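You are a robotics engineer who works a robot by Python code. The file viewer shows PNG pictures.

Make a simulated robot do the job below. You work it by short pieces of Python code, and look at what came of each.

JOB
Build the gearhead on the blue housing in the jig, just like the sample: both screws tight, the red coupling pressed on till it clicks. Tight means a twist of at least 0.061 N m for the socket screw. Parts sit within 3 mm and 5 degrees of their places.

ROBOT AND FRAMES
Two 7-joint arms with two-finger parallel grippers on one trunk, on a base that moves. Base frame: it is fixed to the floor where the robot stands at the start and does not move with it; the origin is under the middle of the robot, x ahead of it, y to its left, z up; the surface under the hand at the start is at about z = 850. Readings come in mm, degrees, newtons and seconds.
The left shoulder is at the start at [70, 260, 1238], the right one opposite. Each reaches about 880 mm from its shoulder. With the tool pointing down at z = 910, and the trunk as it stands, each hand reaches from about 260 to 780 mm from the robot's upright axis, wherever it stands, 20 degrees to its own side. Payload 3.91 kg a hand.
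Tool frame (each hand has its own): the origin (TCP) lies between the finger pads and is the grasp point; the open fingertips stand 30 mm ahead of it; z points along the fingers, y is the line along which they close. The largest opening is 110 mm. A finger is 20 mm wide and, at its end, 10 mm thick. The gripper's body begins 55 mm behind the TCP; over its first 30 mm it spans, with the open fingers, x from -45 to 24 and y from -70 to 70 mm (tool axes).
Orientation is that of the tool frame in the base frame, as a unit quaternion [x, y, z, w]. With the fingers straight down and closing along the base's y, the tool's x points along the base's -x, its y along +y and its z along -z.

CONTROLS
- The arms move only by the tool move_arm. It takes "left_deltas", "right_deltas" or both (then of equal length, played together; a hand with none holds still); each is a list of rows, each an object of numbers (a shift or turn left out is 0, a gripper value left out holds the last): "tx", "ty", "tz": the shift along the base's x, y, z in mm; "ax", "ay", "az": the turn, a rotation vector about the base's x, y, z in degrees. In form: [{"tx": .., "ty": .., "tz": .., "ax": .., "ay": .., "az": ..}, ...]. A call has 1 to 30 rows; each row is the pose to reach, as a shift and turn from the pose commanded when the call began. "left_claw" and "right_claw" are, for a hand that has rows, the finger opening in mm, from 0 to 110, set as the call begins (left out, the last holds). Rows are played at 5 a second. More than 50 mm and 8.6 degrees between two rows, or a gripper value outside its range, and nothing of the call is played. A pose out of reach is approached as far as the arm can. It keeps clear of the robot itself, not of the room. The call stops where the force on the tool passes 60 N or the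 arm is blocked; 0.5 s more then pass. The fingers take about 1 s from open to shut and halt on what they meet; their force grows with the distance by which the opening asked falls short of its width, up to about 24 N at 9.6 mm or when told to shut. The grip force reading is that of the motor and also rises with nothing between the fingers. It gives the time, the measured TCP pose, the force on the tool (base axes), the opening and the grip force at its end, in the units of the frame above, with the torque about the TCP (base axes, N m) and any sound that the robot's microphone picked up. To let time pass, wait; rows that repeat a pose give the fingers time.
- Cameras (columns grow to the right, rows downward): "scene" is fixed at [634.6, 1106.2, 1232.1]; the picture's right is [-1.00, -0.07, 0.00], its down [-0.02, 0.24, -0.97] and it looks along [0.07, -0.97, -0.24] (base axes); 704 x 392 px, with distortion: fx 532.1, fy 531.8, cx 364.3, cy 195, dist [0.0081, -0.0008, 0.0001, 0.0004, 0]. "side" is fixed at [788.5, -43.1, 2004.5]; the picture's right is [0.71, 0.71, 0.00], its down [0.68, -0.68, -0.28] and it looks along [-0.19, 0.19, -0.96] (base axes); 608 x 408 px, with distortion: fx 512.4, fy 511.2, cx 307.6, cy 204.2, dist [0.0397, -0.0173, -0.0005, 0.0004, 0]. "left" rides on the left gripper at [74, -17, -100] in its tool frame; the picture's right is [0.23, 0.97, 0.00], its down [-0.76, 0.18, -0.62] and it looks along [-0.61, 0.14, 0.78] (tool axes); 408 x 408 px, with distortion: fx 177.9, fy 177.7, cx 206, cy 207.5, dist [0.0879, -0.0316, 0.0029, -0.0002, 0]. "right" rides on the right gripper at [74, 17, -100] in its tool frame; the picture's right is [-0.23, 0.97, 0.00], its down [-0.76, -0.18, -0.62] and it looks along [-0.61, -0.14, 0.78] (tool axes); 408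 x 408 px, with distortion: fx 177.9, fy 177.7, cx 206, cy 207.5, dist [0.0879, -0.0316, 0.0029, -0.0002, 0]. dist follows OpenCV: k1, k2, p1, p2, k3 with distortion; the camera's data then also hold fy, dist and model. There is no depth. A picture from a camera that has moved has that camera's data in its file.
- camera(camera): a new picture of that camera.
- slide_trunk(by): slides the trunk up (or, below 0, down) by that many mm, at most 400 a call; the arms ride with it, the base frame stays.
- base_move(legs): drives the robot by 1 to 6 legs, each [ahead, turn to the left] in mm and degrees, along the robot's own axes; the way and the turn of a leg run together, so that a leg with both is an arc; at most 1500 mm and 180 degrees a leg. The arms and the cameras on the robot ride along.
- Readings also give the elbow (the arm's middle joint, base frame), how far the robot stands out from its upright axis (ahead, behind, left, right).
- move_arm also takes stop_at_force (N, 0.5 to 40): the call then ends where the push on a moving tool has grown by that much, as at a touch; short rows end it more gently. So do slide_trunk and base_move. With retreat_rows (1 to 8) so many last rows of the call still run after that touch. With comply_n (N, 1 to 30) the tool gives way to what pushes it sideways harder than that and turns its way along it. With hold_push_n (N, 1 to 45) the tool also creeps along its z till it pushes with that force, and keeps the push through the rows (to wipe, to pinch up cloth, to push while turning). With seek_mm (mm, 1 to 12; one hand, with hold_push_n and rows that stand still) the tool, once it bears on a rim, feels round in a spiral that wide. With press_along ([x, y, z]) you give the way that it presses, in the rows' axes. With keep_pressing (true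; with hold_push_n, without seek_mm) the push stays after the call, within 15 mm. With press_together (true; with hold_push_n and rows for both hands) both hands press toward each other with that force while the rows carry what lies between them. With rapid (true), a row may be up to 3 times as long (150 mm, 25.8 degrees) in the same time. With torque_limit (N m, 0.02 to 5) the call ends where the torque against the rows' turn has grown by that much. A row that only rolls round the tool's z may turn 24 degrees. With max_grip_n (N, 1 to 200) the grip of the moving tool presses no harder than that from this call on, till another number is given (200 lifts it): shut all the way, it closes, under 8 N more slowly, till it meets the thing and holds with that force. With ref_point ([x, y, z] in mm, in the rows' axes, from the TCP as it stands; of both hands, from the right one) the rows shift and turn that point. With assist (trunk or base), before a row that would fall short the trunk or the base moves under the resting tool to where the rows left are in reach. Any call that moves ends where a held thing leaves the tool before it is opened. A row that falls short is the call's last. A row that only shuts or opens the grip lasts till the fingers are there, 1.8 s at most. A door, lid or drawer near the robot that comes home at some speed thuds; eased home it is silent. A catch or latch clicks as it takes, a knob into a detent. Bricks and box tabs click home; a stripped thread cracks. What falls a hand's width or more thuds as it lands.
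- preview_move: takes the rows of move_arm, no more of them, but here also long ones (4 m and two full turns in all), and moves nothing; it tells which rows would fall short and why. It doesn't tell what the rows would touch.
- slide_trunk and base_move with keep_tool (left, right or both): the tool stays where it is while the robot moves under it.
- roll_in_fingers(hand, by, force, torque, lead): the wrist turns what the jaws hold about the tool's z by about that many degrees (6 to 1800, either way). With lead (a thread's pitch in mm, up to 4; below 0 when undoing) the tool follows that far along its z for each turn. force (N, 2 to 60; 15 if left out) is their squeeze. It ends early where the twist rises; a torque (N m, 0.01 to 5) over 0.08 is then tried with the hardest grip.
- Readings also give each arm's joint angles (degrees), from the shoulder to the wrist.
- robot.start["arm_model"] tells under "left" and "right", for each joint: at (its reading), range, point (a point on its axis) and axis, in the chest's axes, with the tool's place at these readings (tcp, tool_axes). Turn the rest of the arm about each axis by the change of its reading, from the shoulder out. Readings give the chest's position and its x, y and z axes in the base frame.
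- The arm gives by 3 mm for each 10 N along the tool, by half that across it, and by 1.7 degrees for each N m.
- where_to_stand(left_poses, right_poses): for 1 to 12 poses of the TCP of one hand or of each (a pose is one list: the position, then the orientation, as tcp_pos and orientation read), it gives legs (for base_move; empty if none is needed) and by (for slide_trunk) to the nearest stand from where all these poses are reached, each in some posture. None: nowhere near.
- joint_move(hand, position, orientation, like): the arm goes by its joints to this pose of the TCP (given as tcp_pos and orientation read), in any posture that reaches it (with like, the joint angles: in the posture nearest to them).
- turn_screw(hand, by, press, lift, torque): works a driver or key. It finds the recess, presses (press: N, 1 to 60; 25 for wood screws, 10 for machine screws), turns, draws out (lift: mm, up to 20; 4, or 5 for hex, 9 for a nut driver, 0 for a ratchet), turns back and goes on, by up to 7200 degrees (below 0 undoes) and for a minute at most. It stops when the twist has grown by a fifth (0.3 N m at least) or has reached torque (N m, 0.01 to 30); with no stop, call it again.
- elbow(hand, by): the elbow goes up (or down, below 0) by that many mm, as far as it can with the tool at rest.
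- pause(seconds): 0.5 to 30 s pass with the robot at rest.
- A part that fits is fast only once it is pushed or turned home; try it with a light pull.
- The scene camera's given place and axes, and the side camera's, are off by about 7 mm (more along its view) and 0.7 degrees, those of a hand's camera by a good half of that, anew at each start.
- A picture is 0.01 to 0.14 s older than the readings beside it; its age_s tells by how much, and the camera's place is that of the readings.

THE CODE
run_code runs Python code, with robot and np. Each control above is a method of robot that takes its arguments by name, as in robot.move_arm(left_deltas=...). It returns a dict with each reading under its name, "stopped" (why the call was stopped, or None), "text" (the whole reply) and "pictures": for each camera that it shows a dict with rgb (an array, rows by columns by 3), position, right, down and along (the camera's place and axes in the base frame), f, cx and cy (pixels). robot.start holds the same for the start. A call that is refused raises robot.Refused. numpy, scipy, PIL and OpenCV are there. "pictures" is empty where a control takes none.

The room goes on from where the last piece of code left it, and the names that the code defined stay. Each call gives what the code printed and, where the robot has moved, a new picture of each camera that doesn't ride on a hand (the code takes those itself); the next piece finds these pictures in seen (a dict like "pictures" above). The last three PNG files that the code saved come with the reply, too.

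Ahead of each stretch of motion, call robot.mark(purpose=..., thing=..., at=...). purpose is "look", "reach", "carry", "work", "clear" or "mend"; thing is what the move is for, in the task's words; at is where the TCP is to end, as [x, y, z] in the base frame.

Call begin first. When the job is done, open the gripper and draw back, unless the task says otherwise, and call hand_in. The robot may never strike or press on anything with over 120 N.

Request:
begin()

```text
The code runs in /workdir/runs/start0.
time: 0.0
left_tcp_pos: [527.0, 349.2, 1130.4]
left_orientation: [0.0, 1.0, 0.0, 0.0]
left_ft_force: [0.2, -0.1, -0.3]
left_wrist_torque: [-0.04, -0.01, 0.01]
left_grip_width: 110.1
left_gripper_force: 0.1
left_joint angles: [124.7, 40.8, -117.2, 97.3, -83.6, 25.0, 141.7]
left_elbow: [331.1, 486.0, 1398.2]
right_tcp_pos: [372.4, -104.9, 1230.2]
right_orientation: [0.001, 1.0, 0.0, 0.001]
right_ft_force: [-0.1, -0.6, 0.2]
right_wrist_torque: [-0.01, 0.0, 0.0]
right_grip_width: 110.1
right_gripper_force: 0.1
right_joint angles: [129.8, 18.7, -85.0, 121.3, -83.6, 41.2, -163.2]
right_elbow: [352.4, -349.2, 1478.6]
trunk travel left (down, up): [-748.0, 192.0]
robot x, y, heading: [3.0, -1.8, 0.1]
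stands out: [582.0, 284.0, 568.0, 415.0]
chest position: [0.7, 0.1, 1238.9]
chest axes: [[1.0, 0.0, -0.0002], [0.0, 1.0, -0.0001], [0.0002, 0.0001, 1.0]]
at 0 s; pictures: scene, side
```

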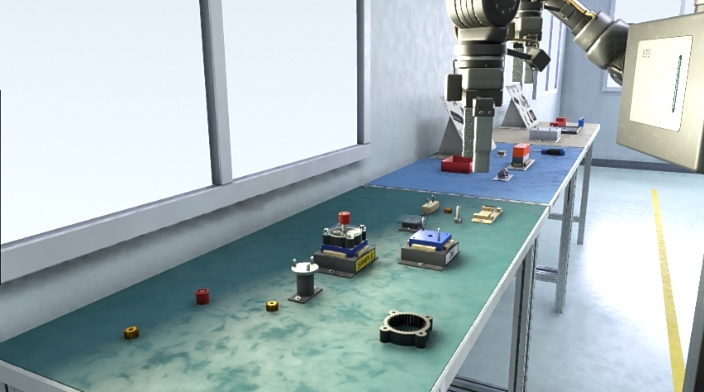

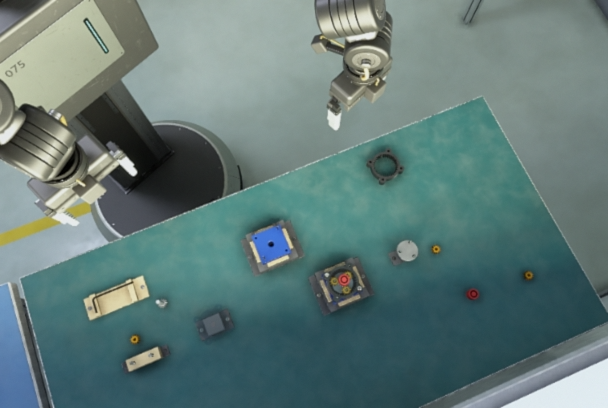

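```python
from PIL import Image
import cv2, json
print(robot.start.keys())
print(robot.start['arm_model'])
P={}
for c in ['scene','side','left','right']:
    r=robot.camera(camera=c)
    P[c]=r['pictures'][c]
    print(c,{k:v for k,v in P[c].items() if k!='rgb'})
def save(p,name,box=None,s=3):
    im=Image.fromarray(p['rgb'] if isinstance(p,dict) else p)
    if box: im=im.crop(box)
    im=im.resize((int(im.width*s),int(im.height*s)),Image.LANCZOS); im.save(name)
save(P['left'],'l.png',s=2.5);save(P['right'],'r.png',s=2.5);save(P['scene'],'s.png',(250,170,540,360),5)
```

```text
dict_keys(['stopped', 'text', 'time', 'left_tcp_pos', 'left_orientation', 'left_ft_force', 'left_wrist_torque', 'left_grip_width', 'left_gripper_force', 'left_joint angles', 'left_elbow', 'right_tcp_pos', 'right_orientation', 'right_ft_force', 'right_wrist_torque', 'right_grip_width', 'right_gripper_force', 'right_joint angles', 'right_elbow', 'trunk travel left (down, up)', 'robot x, y, heading', 'stands out', 'chest position', 'chest axes', 'pictures', 'arm_model'])
{'left': {'at': [124.7, 40.75, -117.22, 97.34, -83.65, 24.97, 141.74], 'range': [[-66.0, 170.0], [-23.0, 147.0], [-147.0, 147.0], [2.0, 144.0], [-84.0, 84.0], [-115.0, 115.0], [-172.0, 172.0]], 'point': [[69.8, 187.7, 0.1], [69.8, 260.0, 0.1], [140.5, 334.1, 49.1], [328.3, 486.1, 162.0], [501.7, 329.1, 151.8], [527.4, 349.4, 81.5], [527.4, 349.4, 26.5]], 'axis': [[0.0, -1.0, -0.0001], [-0.5694, -0.0001, 0.822], [-0.6227, -0.6528, -0.4314], [0.261, 0.3465, -0.901], [-0.7118, -0.5614, -0.4221], [-0.6192, 0.7852, -0.0001], [0.0, 0.0001, 1.0]], 'slides': [False, False, False, False, False, False, False], 'tcp': [527.4, 349.4, -108.5], 'tool_axes': [[-1.0, 0.0, 0.0], [0.0, 1.0, -0.0001], [0.0, -0.0001, -1.0]]}, 'right': {'at': [129.77, 18.66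, -84.98, 121.27, -83.65, 41.21, -163.21], 'range': [[-66.0, 170.0], [-23.0, 147.0], [-147.0, 147.0], [2.0, 144.0], [-84.0, 84.0], [-115.0, 115.0], [-172.0, 172.0]], 'point': [[69.8, -187.9, 0.1], [69.8, -260.3, 0.1], [152.4, -296.6, 68.9], [351.1, -352.1, 237.9], [323.3, -119.7, 239.1], [372.2, -104.9, 180.8], [372.2, -104.9, 125.8]], 'axis': [[0.0, -1.0, -0.0001], [0.6399, 0.0001, -0.7685], [0.7281, -0.3201, 0.6062], [-0.6589, -0.0829, 0.7476], [0.7204, 0.2164, 0.659], [-0.2879, 0.9576, 0.0004], [0.0, 0.0004, -1.0]], 'slides': [False, False, False, False, False, False, False], 'tcp': [372.2, -104.9, -9.2], 'tool_axes': [[-1.0, 0.0009, 0.0], [0.0009, 1.0, 0.0004], [0.0, 0.0004, -1.0]]}}
scene {'position': array([ 634.6, 1106.2, 1232.1]), 'right': array([-0.9974, -0.0725,  0.    ]), 'down': array([-0.0177,  0.243 , -0.9699]), 'along': array([ 0.0703, -0.9673, -0.2436]), 'f': 532.1, 'cx': 364.3, 'cy': 195.0, 'fy': 531.8, 'dist': array([ 0.0081, -0.0008,  0.0001,  0.0004,  0.    ]), 'model': 'radial', 'age_s': 0.1}
side {'position': array([ 788.5,  -43.1, 2004.5]), 'right': array([0.706 , 0.7083, 0.    ]), 'down': array([ 0.6809, -0.6787, -0.275 ]), 'along': array([-0.1948,  0.1942, -0.9614]), 'f': 512.4, 'cx': 307.6, 'cy': 204.2, 'fy': 511.2, 'dist': array([ 0.0397, -0.0173, -0.0005,  0.0004,  0.    ]), 'model': 'radial', 'age_s': 0.113}
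left {'position': array([ 455. ,  332.7, 1229.7]), 'right': array([-2.272e-01,  9.738e-01, -2.000e-04]), 'down': array([0.7624, 0.178 , 0.6221]), 'along': array([ 0.6059,  0.1412, -0.7829]), 'f': 177.9, 'cx': 206.0, 'cy': 207.5, 'fy': 177.7, 'dist': array([ 0.0879, -0.0316,  0.0029, -0.0002,  0.    ]), 'model': 'radial', 'age_s': 0.041}
right {'position': array([ 299.9,  -88.5, 1329.7]), 'right': array([2.275e-01, 9.738e-01, 8.000e-04]), 'down': array([ 0.7616, -0.1784,  0.6231]), 'along': array([ 0.6069, -0.1411, -0.7821]), 'f': 177.9, 'cx': 206.0, 'cy': 207.5, 'fy': 177.7, 'dist': array([ 0.0879, -0.0316,  0.0029, -0.0002,  0.    ]), 'model': 'radial', 'age_s': 0.044}
at 0 s; pictures: l.png, r.png, s.png
```

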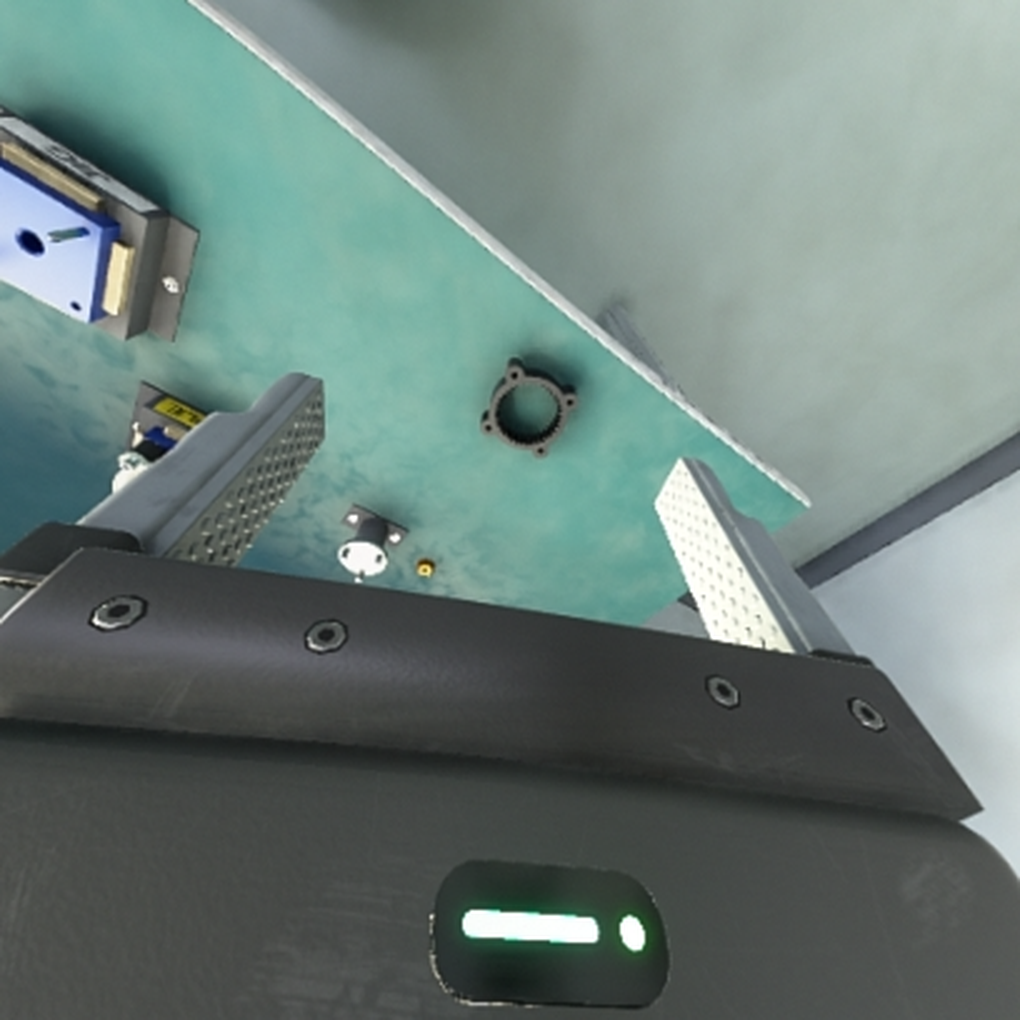

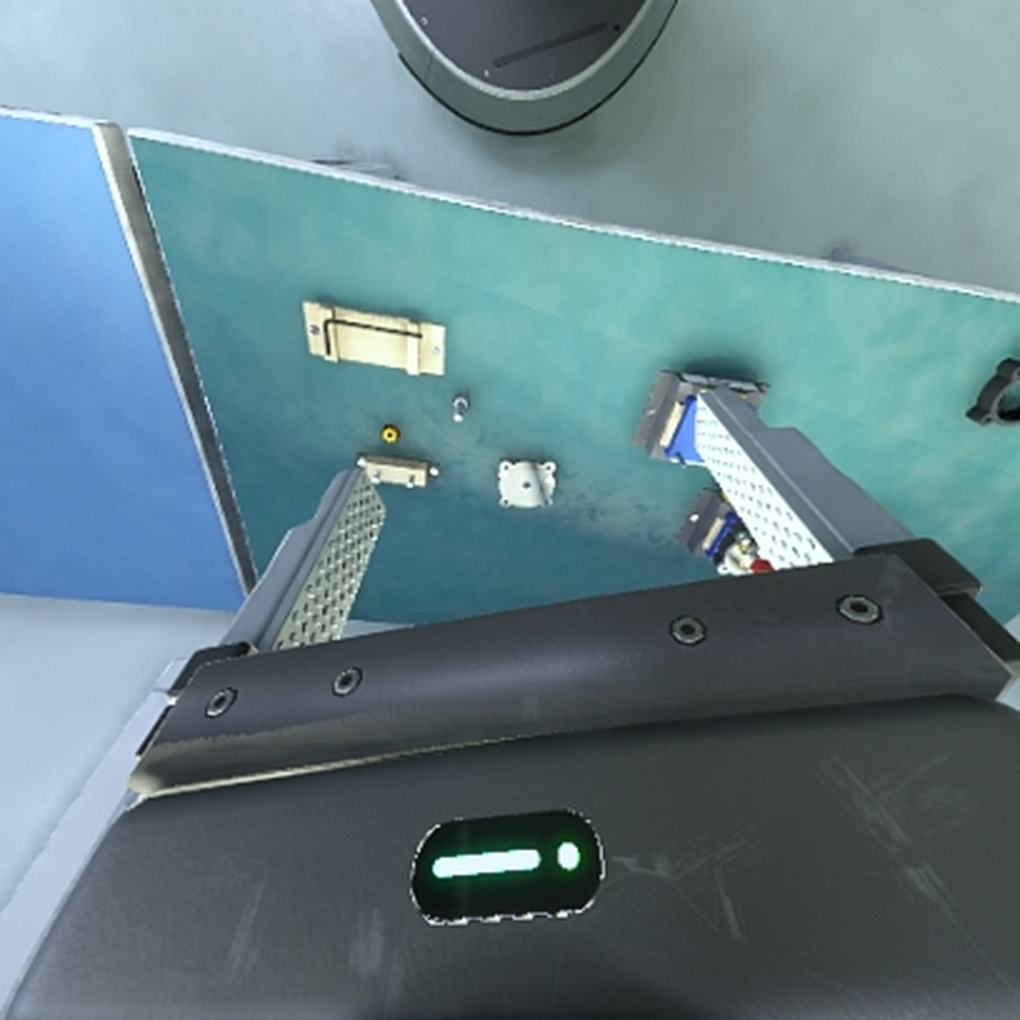

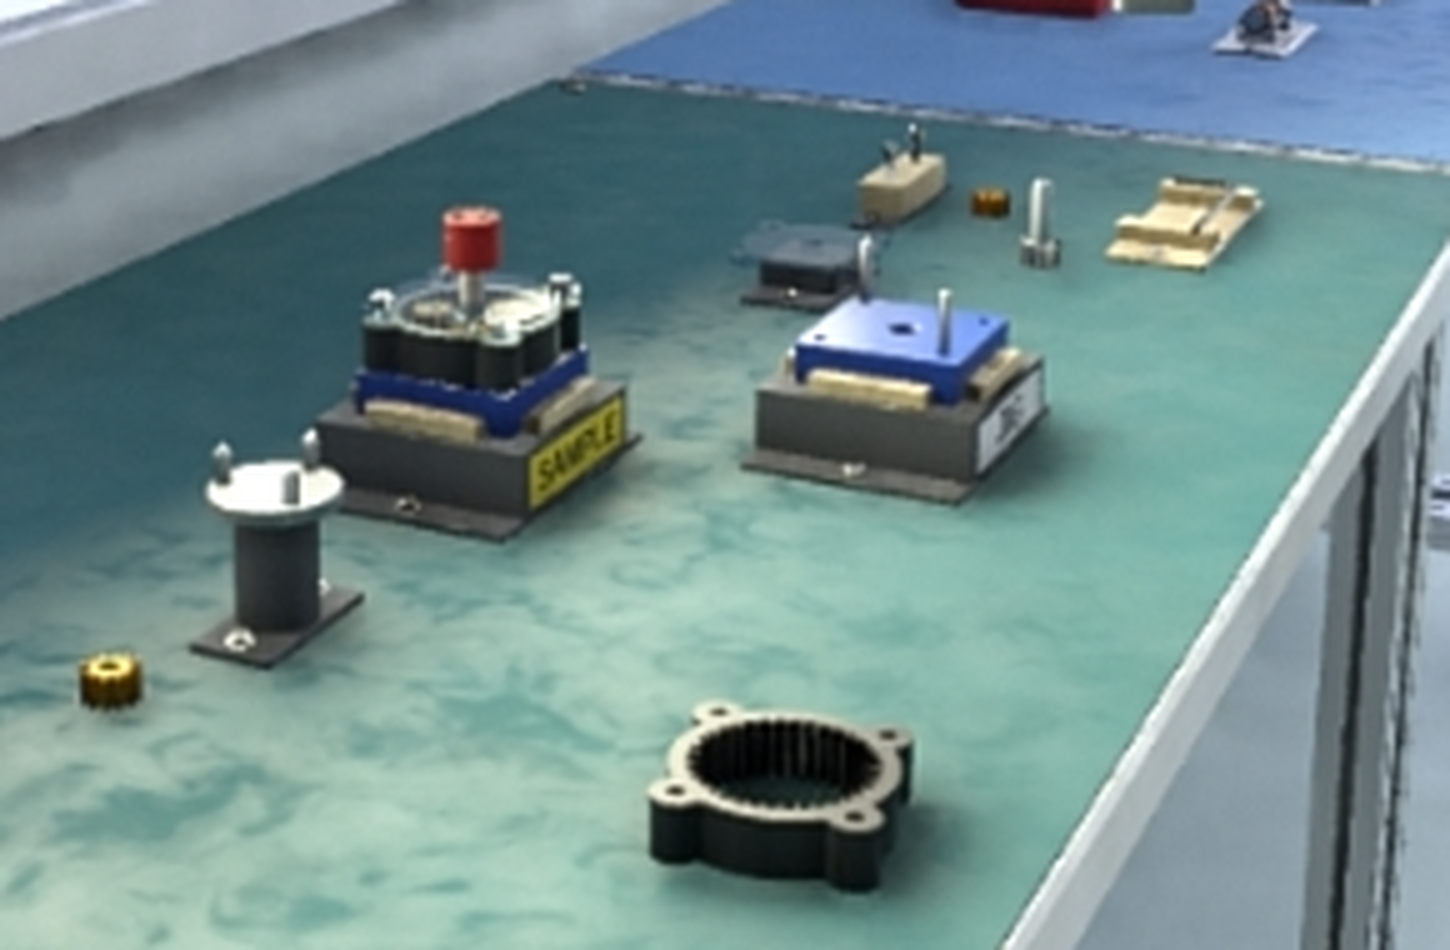

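```python
def grab(c,n=6):
    acc=None
    for i in range(n):
        p=robot.camera(camera=c)['pictures'][c]
        acc=p['rgb'].astype(float) if acc is None else acc+p['rgb']
    p=dict(p); p['rgb']=np.clip(acc/n+.5,0,255).astype(np.uint8); return p
a=robot.camera(camera='scene')['pictures']['scene']['rgb'].astype(float)
print(np.abs(a-P['scene']['rgb']).mean())
for c in P: P[c]=grab(c)
P0=dict(P)
save(P['scene'],'a.png',(300,200,390,285),12)
save(P['side'],'b.png',(230,205,450,325),6.5)
save(P['side'],'c.png',(70,265,250,385),8)
```

```text
0.7980575042517006
at 0 s; pictures: a.png, b.png, c.png
```

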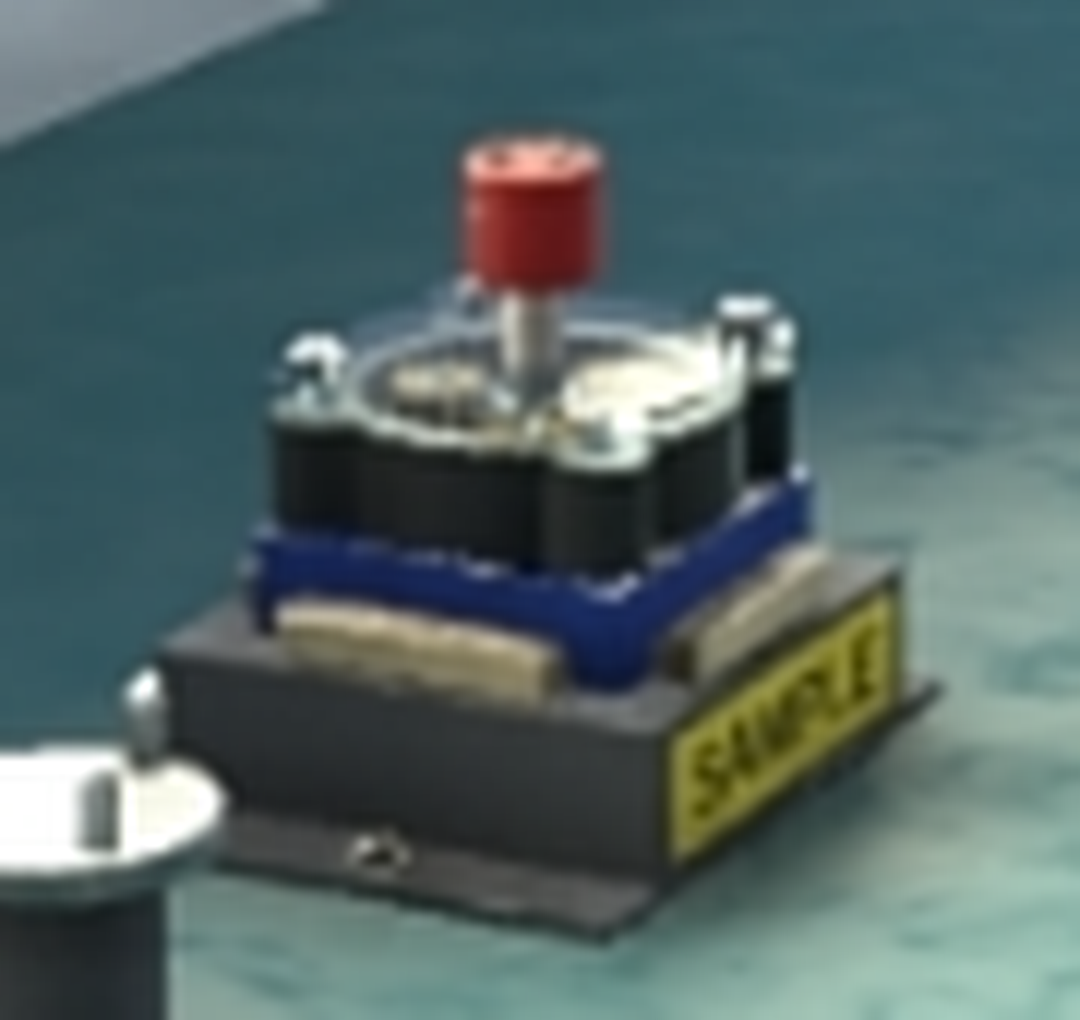

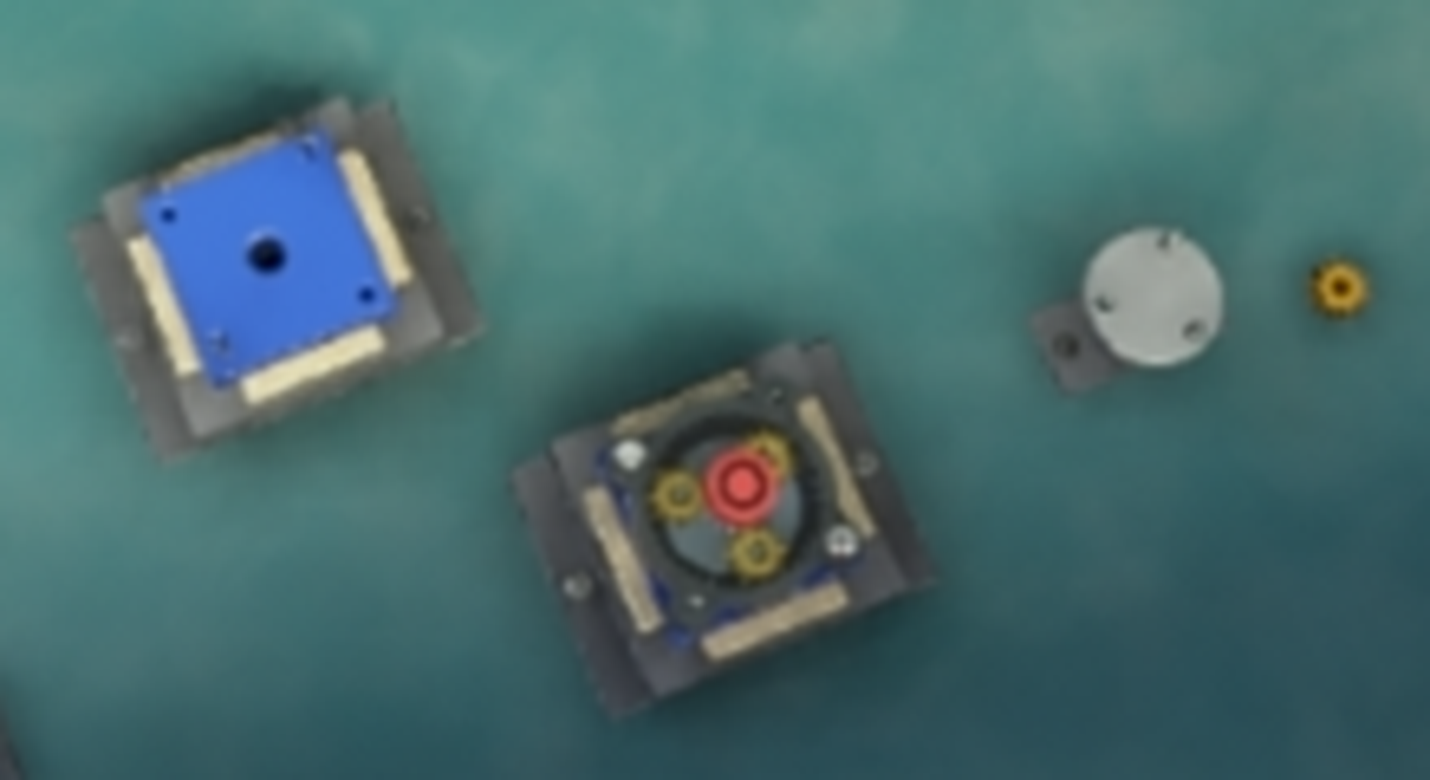

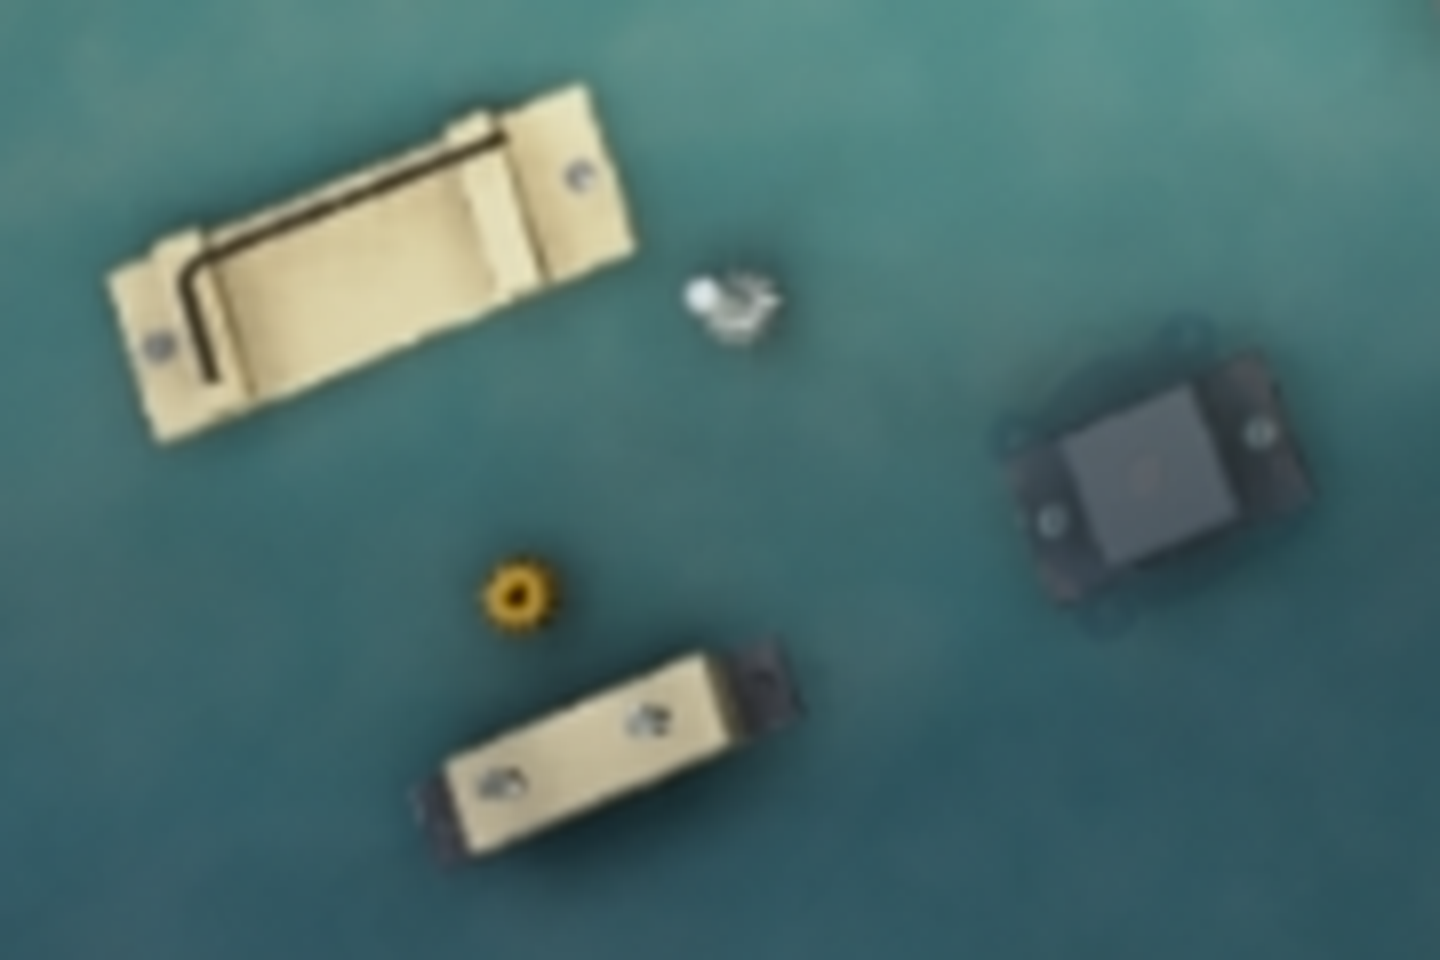

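```python
from PIL import ImageDraw
from scipy.spatial.transform import Rotation as Rot
from scipy.optimize import least_squares
def Kof(p): return np.array([[p['f'],0,p['cx']],[0,p['fy'],p['cy']],[0,0,1.]])
def Rof(p):
    M=np.array([p['right'],p['down'],p['along']],float); u,s,vt=np.linalg.svd(M); return u@vt
def proj(p,X):
    X=np.atleast_2d(np.array(X,float)); c=(X-p['position'])@Rof(p).T
    x=c[:,0]/c[:,2]; y=c[:,1]/c[:,2]; k1,k2,p1,p2,k3=p['dist']; r2=x*x+y*y
    d=1+k1*r2+k2*r2**2+k3*r2**3
    xd=x*d+2*p1*x*y+p2*(r2+2*x*x); yd=y*d+p1*(r2+2*y*y)+2*p2*x*y
    return np.stack([p['f']*xd+p['cx'],p['fy']*yd+p['cy']],1)
def ray(p,uv):
    n=cv2.undistortPointsIter(np.array(uv,float).reshape(-1,1,2),Kof(p),np.array(p['dist'],float),None,None,(3,50,1e-9)).reshape(-1,2)
    d=np.c_[n,np.ones(len(n))]@Rof(p); return d/np.linalg.norm(d,axis=1)[:,None]
def onz(p,uv,z):
    d=ray(p,uv); t=(z-p['position'][2])/d[:,2]; return (p['position']+d*t[:,None]).squeeze()
def tri(obs):
    A=np.zeros((3,3));b=np.zeros(3)
    for p,uv in obs:
        d=ray(p,uv)[0]; M=np.eye(3)-np.outer(d,d); A+=M; b+=M@p['position']
    X=np.linalg.solve(A,b); return X,[np.round(proj(p,X)[0]-uv,1) for p,uv in obs]
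def zoom(p,name,box,s=8,step=10,pts=None,lines=None,gamma=1):
    rgb=p['rgb'] if isinstance(p,dict) else p
    if gamma!=1: rgb=(255*(rgb/255.)**gamma).astype(np.uint8)
    im=Image.fromarray(rgb).crop(box); im=im.resize((int(im.width*s),int(im.height*s)),Image.BICUBIC)
    d=ImageDraw.Draw(im); T=lambda u,v:((u-box[0]+.5)*s,(v-box[1]+.5)*s)
    for u in range((box[0]//step+1)*step,box[2],step):
        x=T(u,0)[0]; d.line([x,0,x,8],fill='yellow'); d.text((x+2,8),str(u),fill='yellow')
    for v in range((box[1]//step+1)*step,box[3],step):
        y=T(0,v)[1]; d.line([0,y,8,y],fill='yellow'); d.text((10,y-5),str(v),fill='yellow')
    if pts is not None:
        for u,v in pts:
            x,y=T(u,v); d.ellipse([x-1.5,y-1.5,x+1.5,y+1.5],fill='red')
    if lines is not None:
        for L in lines: d.line([T(u,v) for u,v in L],fill=(255,0,255))
    if name: im.save(name)
    return im
def unz(box,s,xy): return np.array(xy,float)/s-.5+np.array(box[:2])
def ortho(p,name,c,half,z,s=8,step=10,gamma=1,lines=None,pts=None):
    # top view: image right = +y, image down = +x
    n=int(2*half*s); g=(np.arange(n)+.5)/s-half
    Y,X=np.meshgrid(c[1]+g,c[0]+g)
    uv=proj(p,np.c_[X.ravel(),Y.ravel(),np.full(X.size,z)]).reshape(n,n,2).astype(np.float32)
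    rgb=p['rgb']
    if gamma!=1: rgb=(255*(rgb/255.)**gamma).astype(np.uint8)
    im=Image.fromarray(cv2.remap(rgb,uv[...,0],uv[...,1],cv2.INTER_CUBIC)); d=ImageDraw.Draw(im)
    T=lambda x,y:((y-c[1]+half)*s,(x-c[0]+half)*s)
    if step:
      for y in range(int((c[1]-half)//step+1)*step,int(c[1]+half)+1,step):
        a=T(0,y)[0]; d.line([a,0,a,8],fill='yellow'); d.text((a+2,8),str(y),fill='yellow')
      for x in range(int((c[0]-half)//step+1)*step,int(c[0]+half)+1,step):
        a=T(x,0)[1]; d.line([0,a,8,a],fill='yellow'); d.text((10,a-5),str(x),fill='yellow')
    if lines is not None:
        for L in lines: d.line([T(q[0],q[1]) for q in L],fill=(255,0,255))
    if pts is not None:
        for q in pts:
            x,y=T(q[0],q[1]); d.ellipse([x-2,y-2,x+2,y+2],fill='red')
    if name: im.save(name)
    return im
np.set_printoptions(precision=2,suppress=True,linewidth=150)
zoom(P['left'],'a.png',(0,30,250,250),6)
zoom(P['right'],'b.png',(110,110,240,215),11)
zoom(P['scene'],'c.png',(390,185,510,275),12)
```

```text
at 0 s; pictures: a.png, b.png, c.png
```

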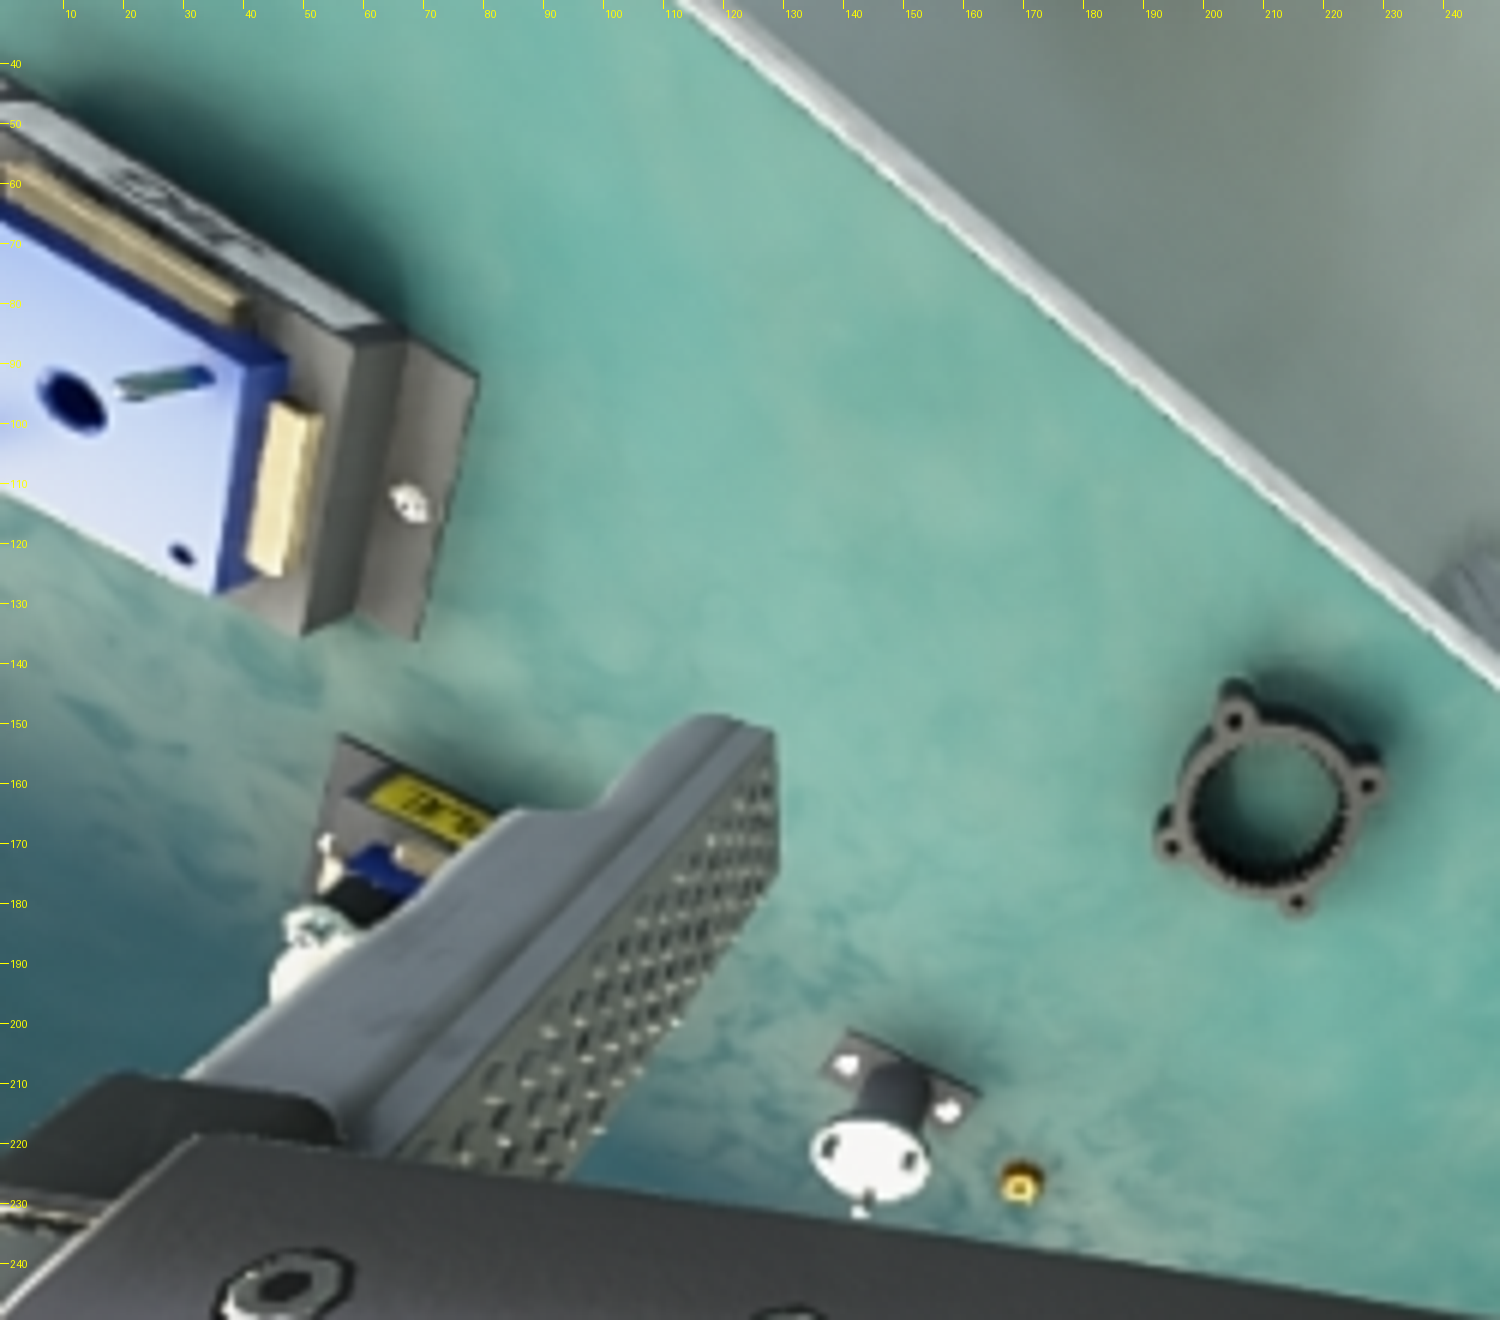

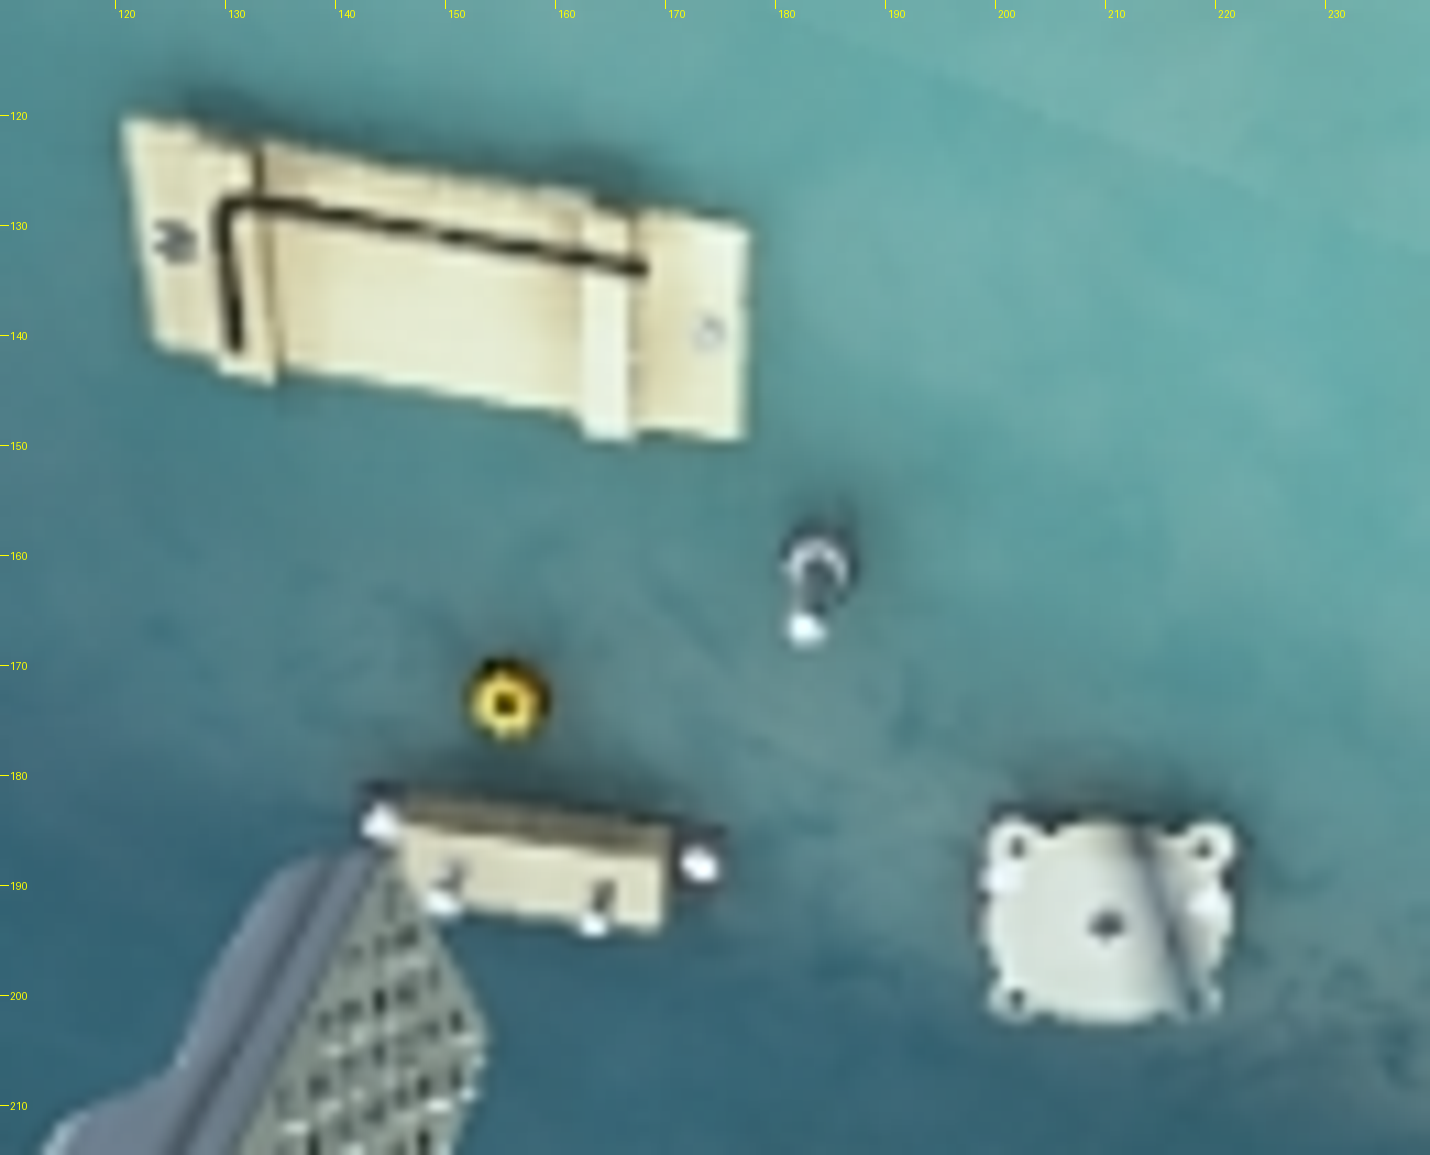

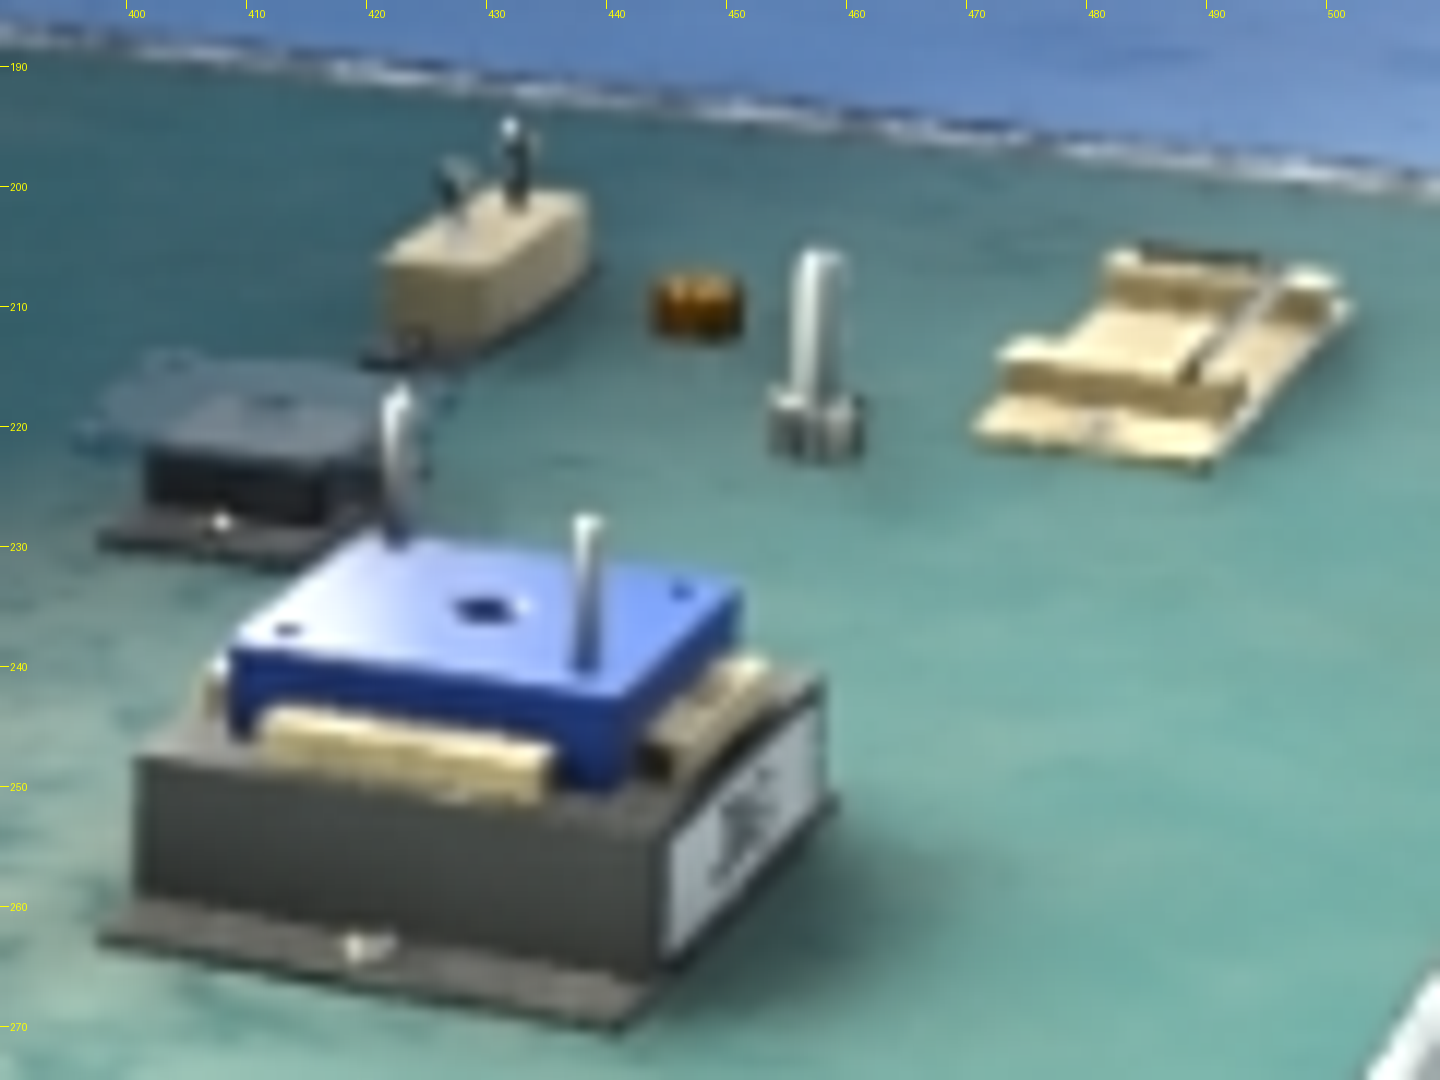

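```python
zoom(P['scene'],'a.png',(255,250,445,355),8)
zoom(P['side'],'b.png',(355,135,545,310),7)
zoom(P['scene'],'c.png',(110,275,230,350),10)
```

```text
at 0 s; pictures: a.png, b.png, c.png
```

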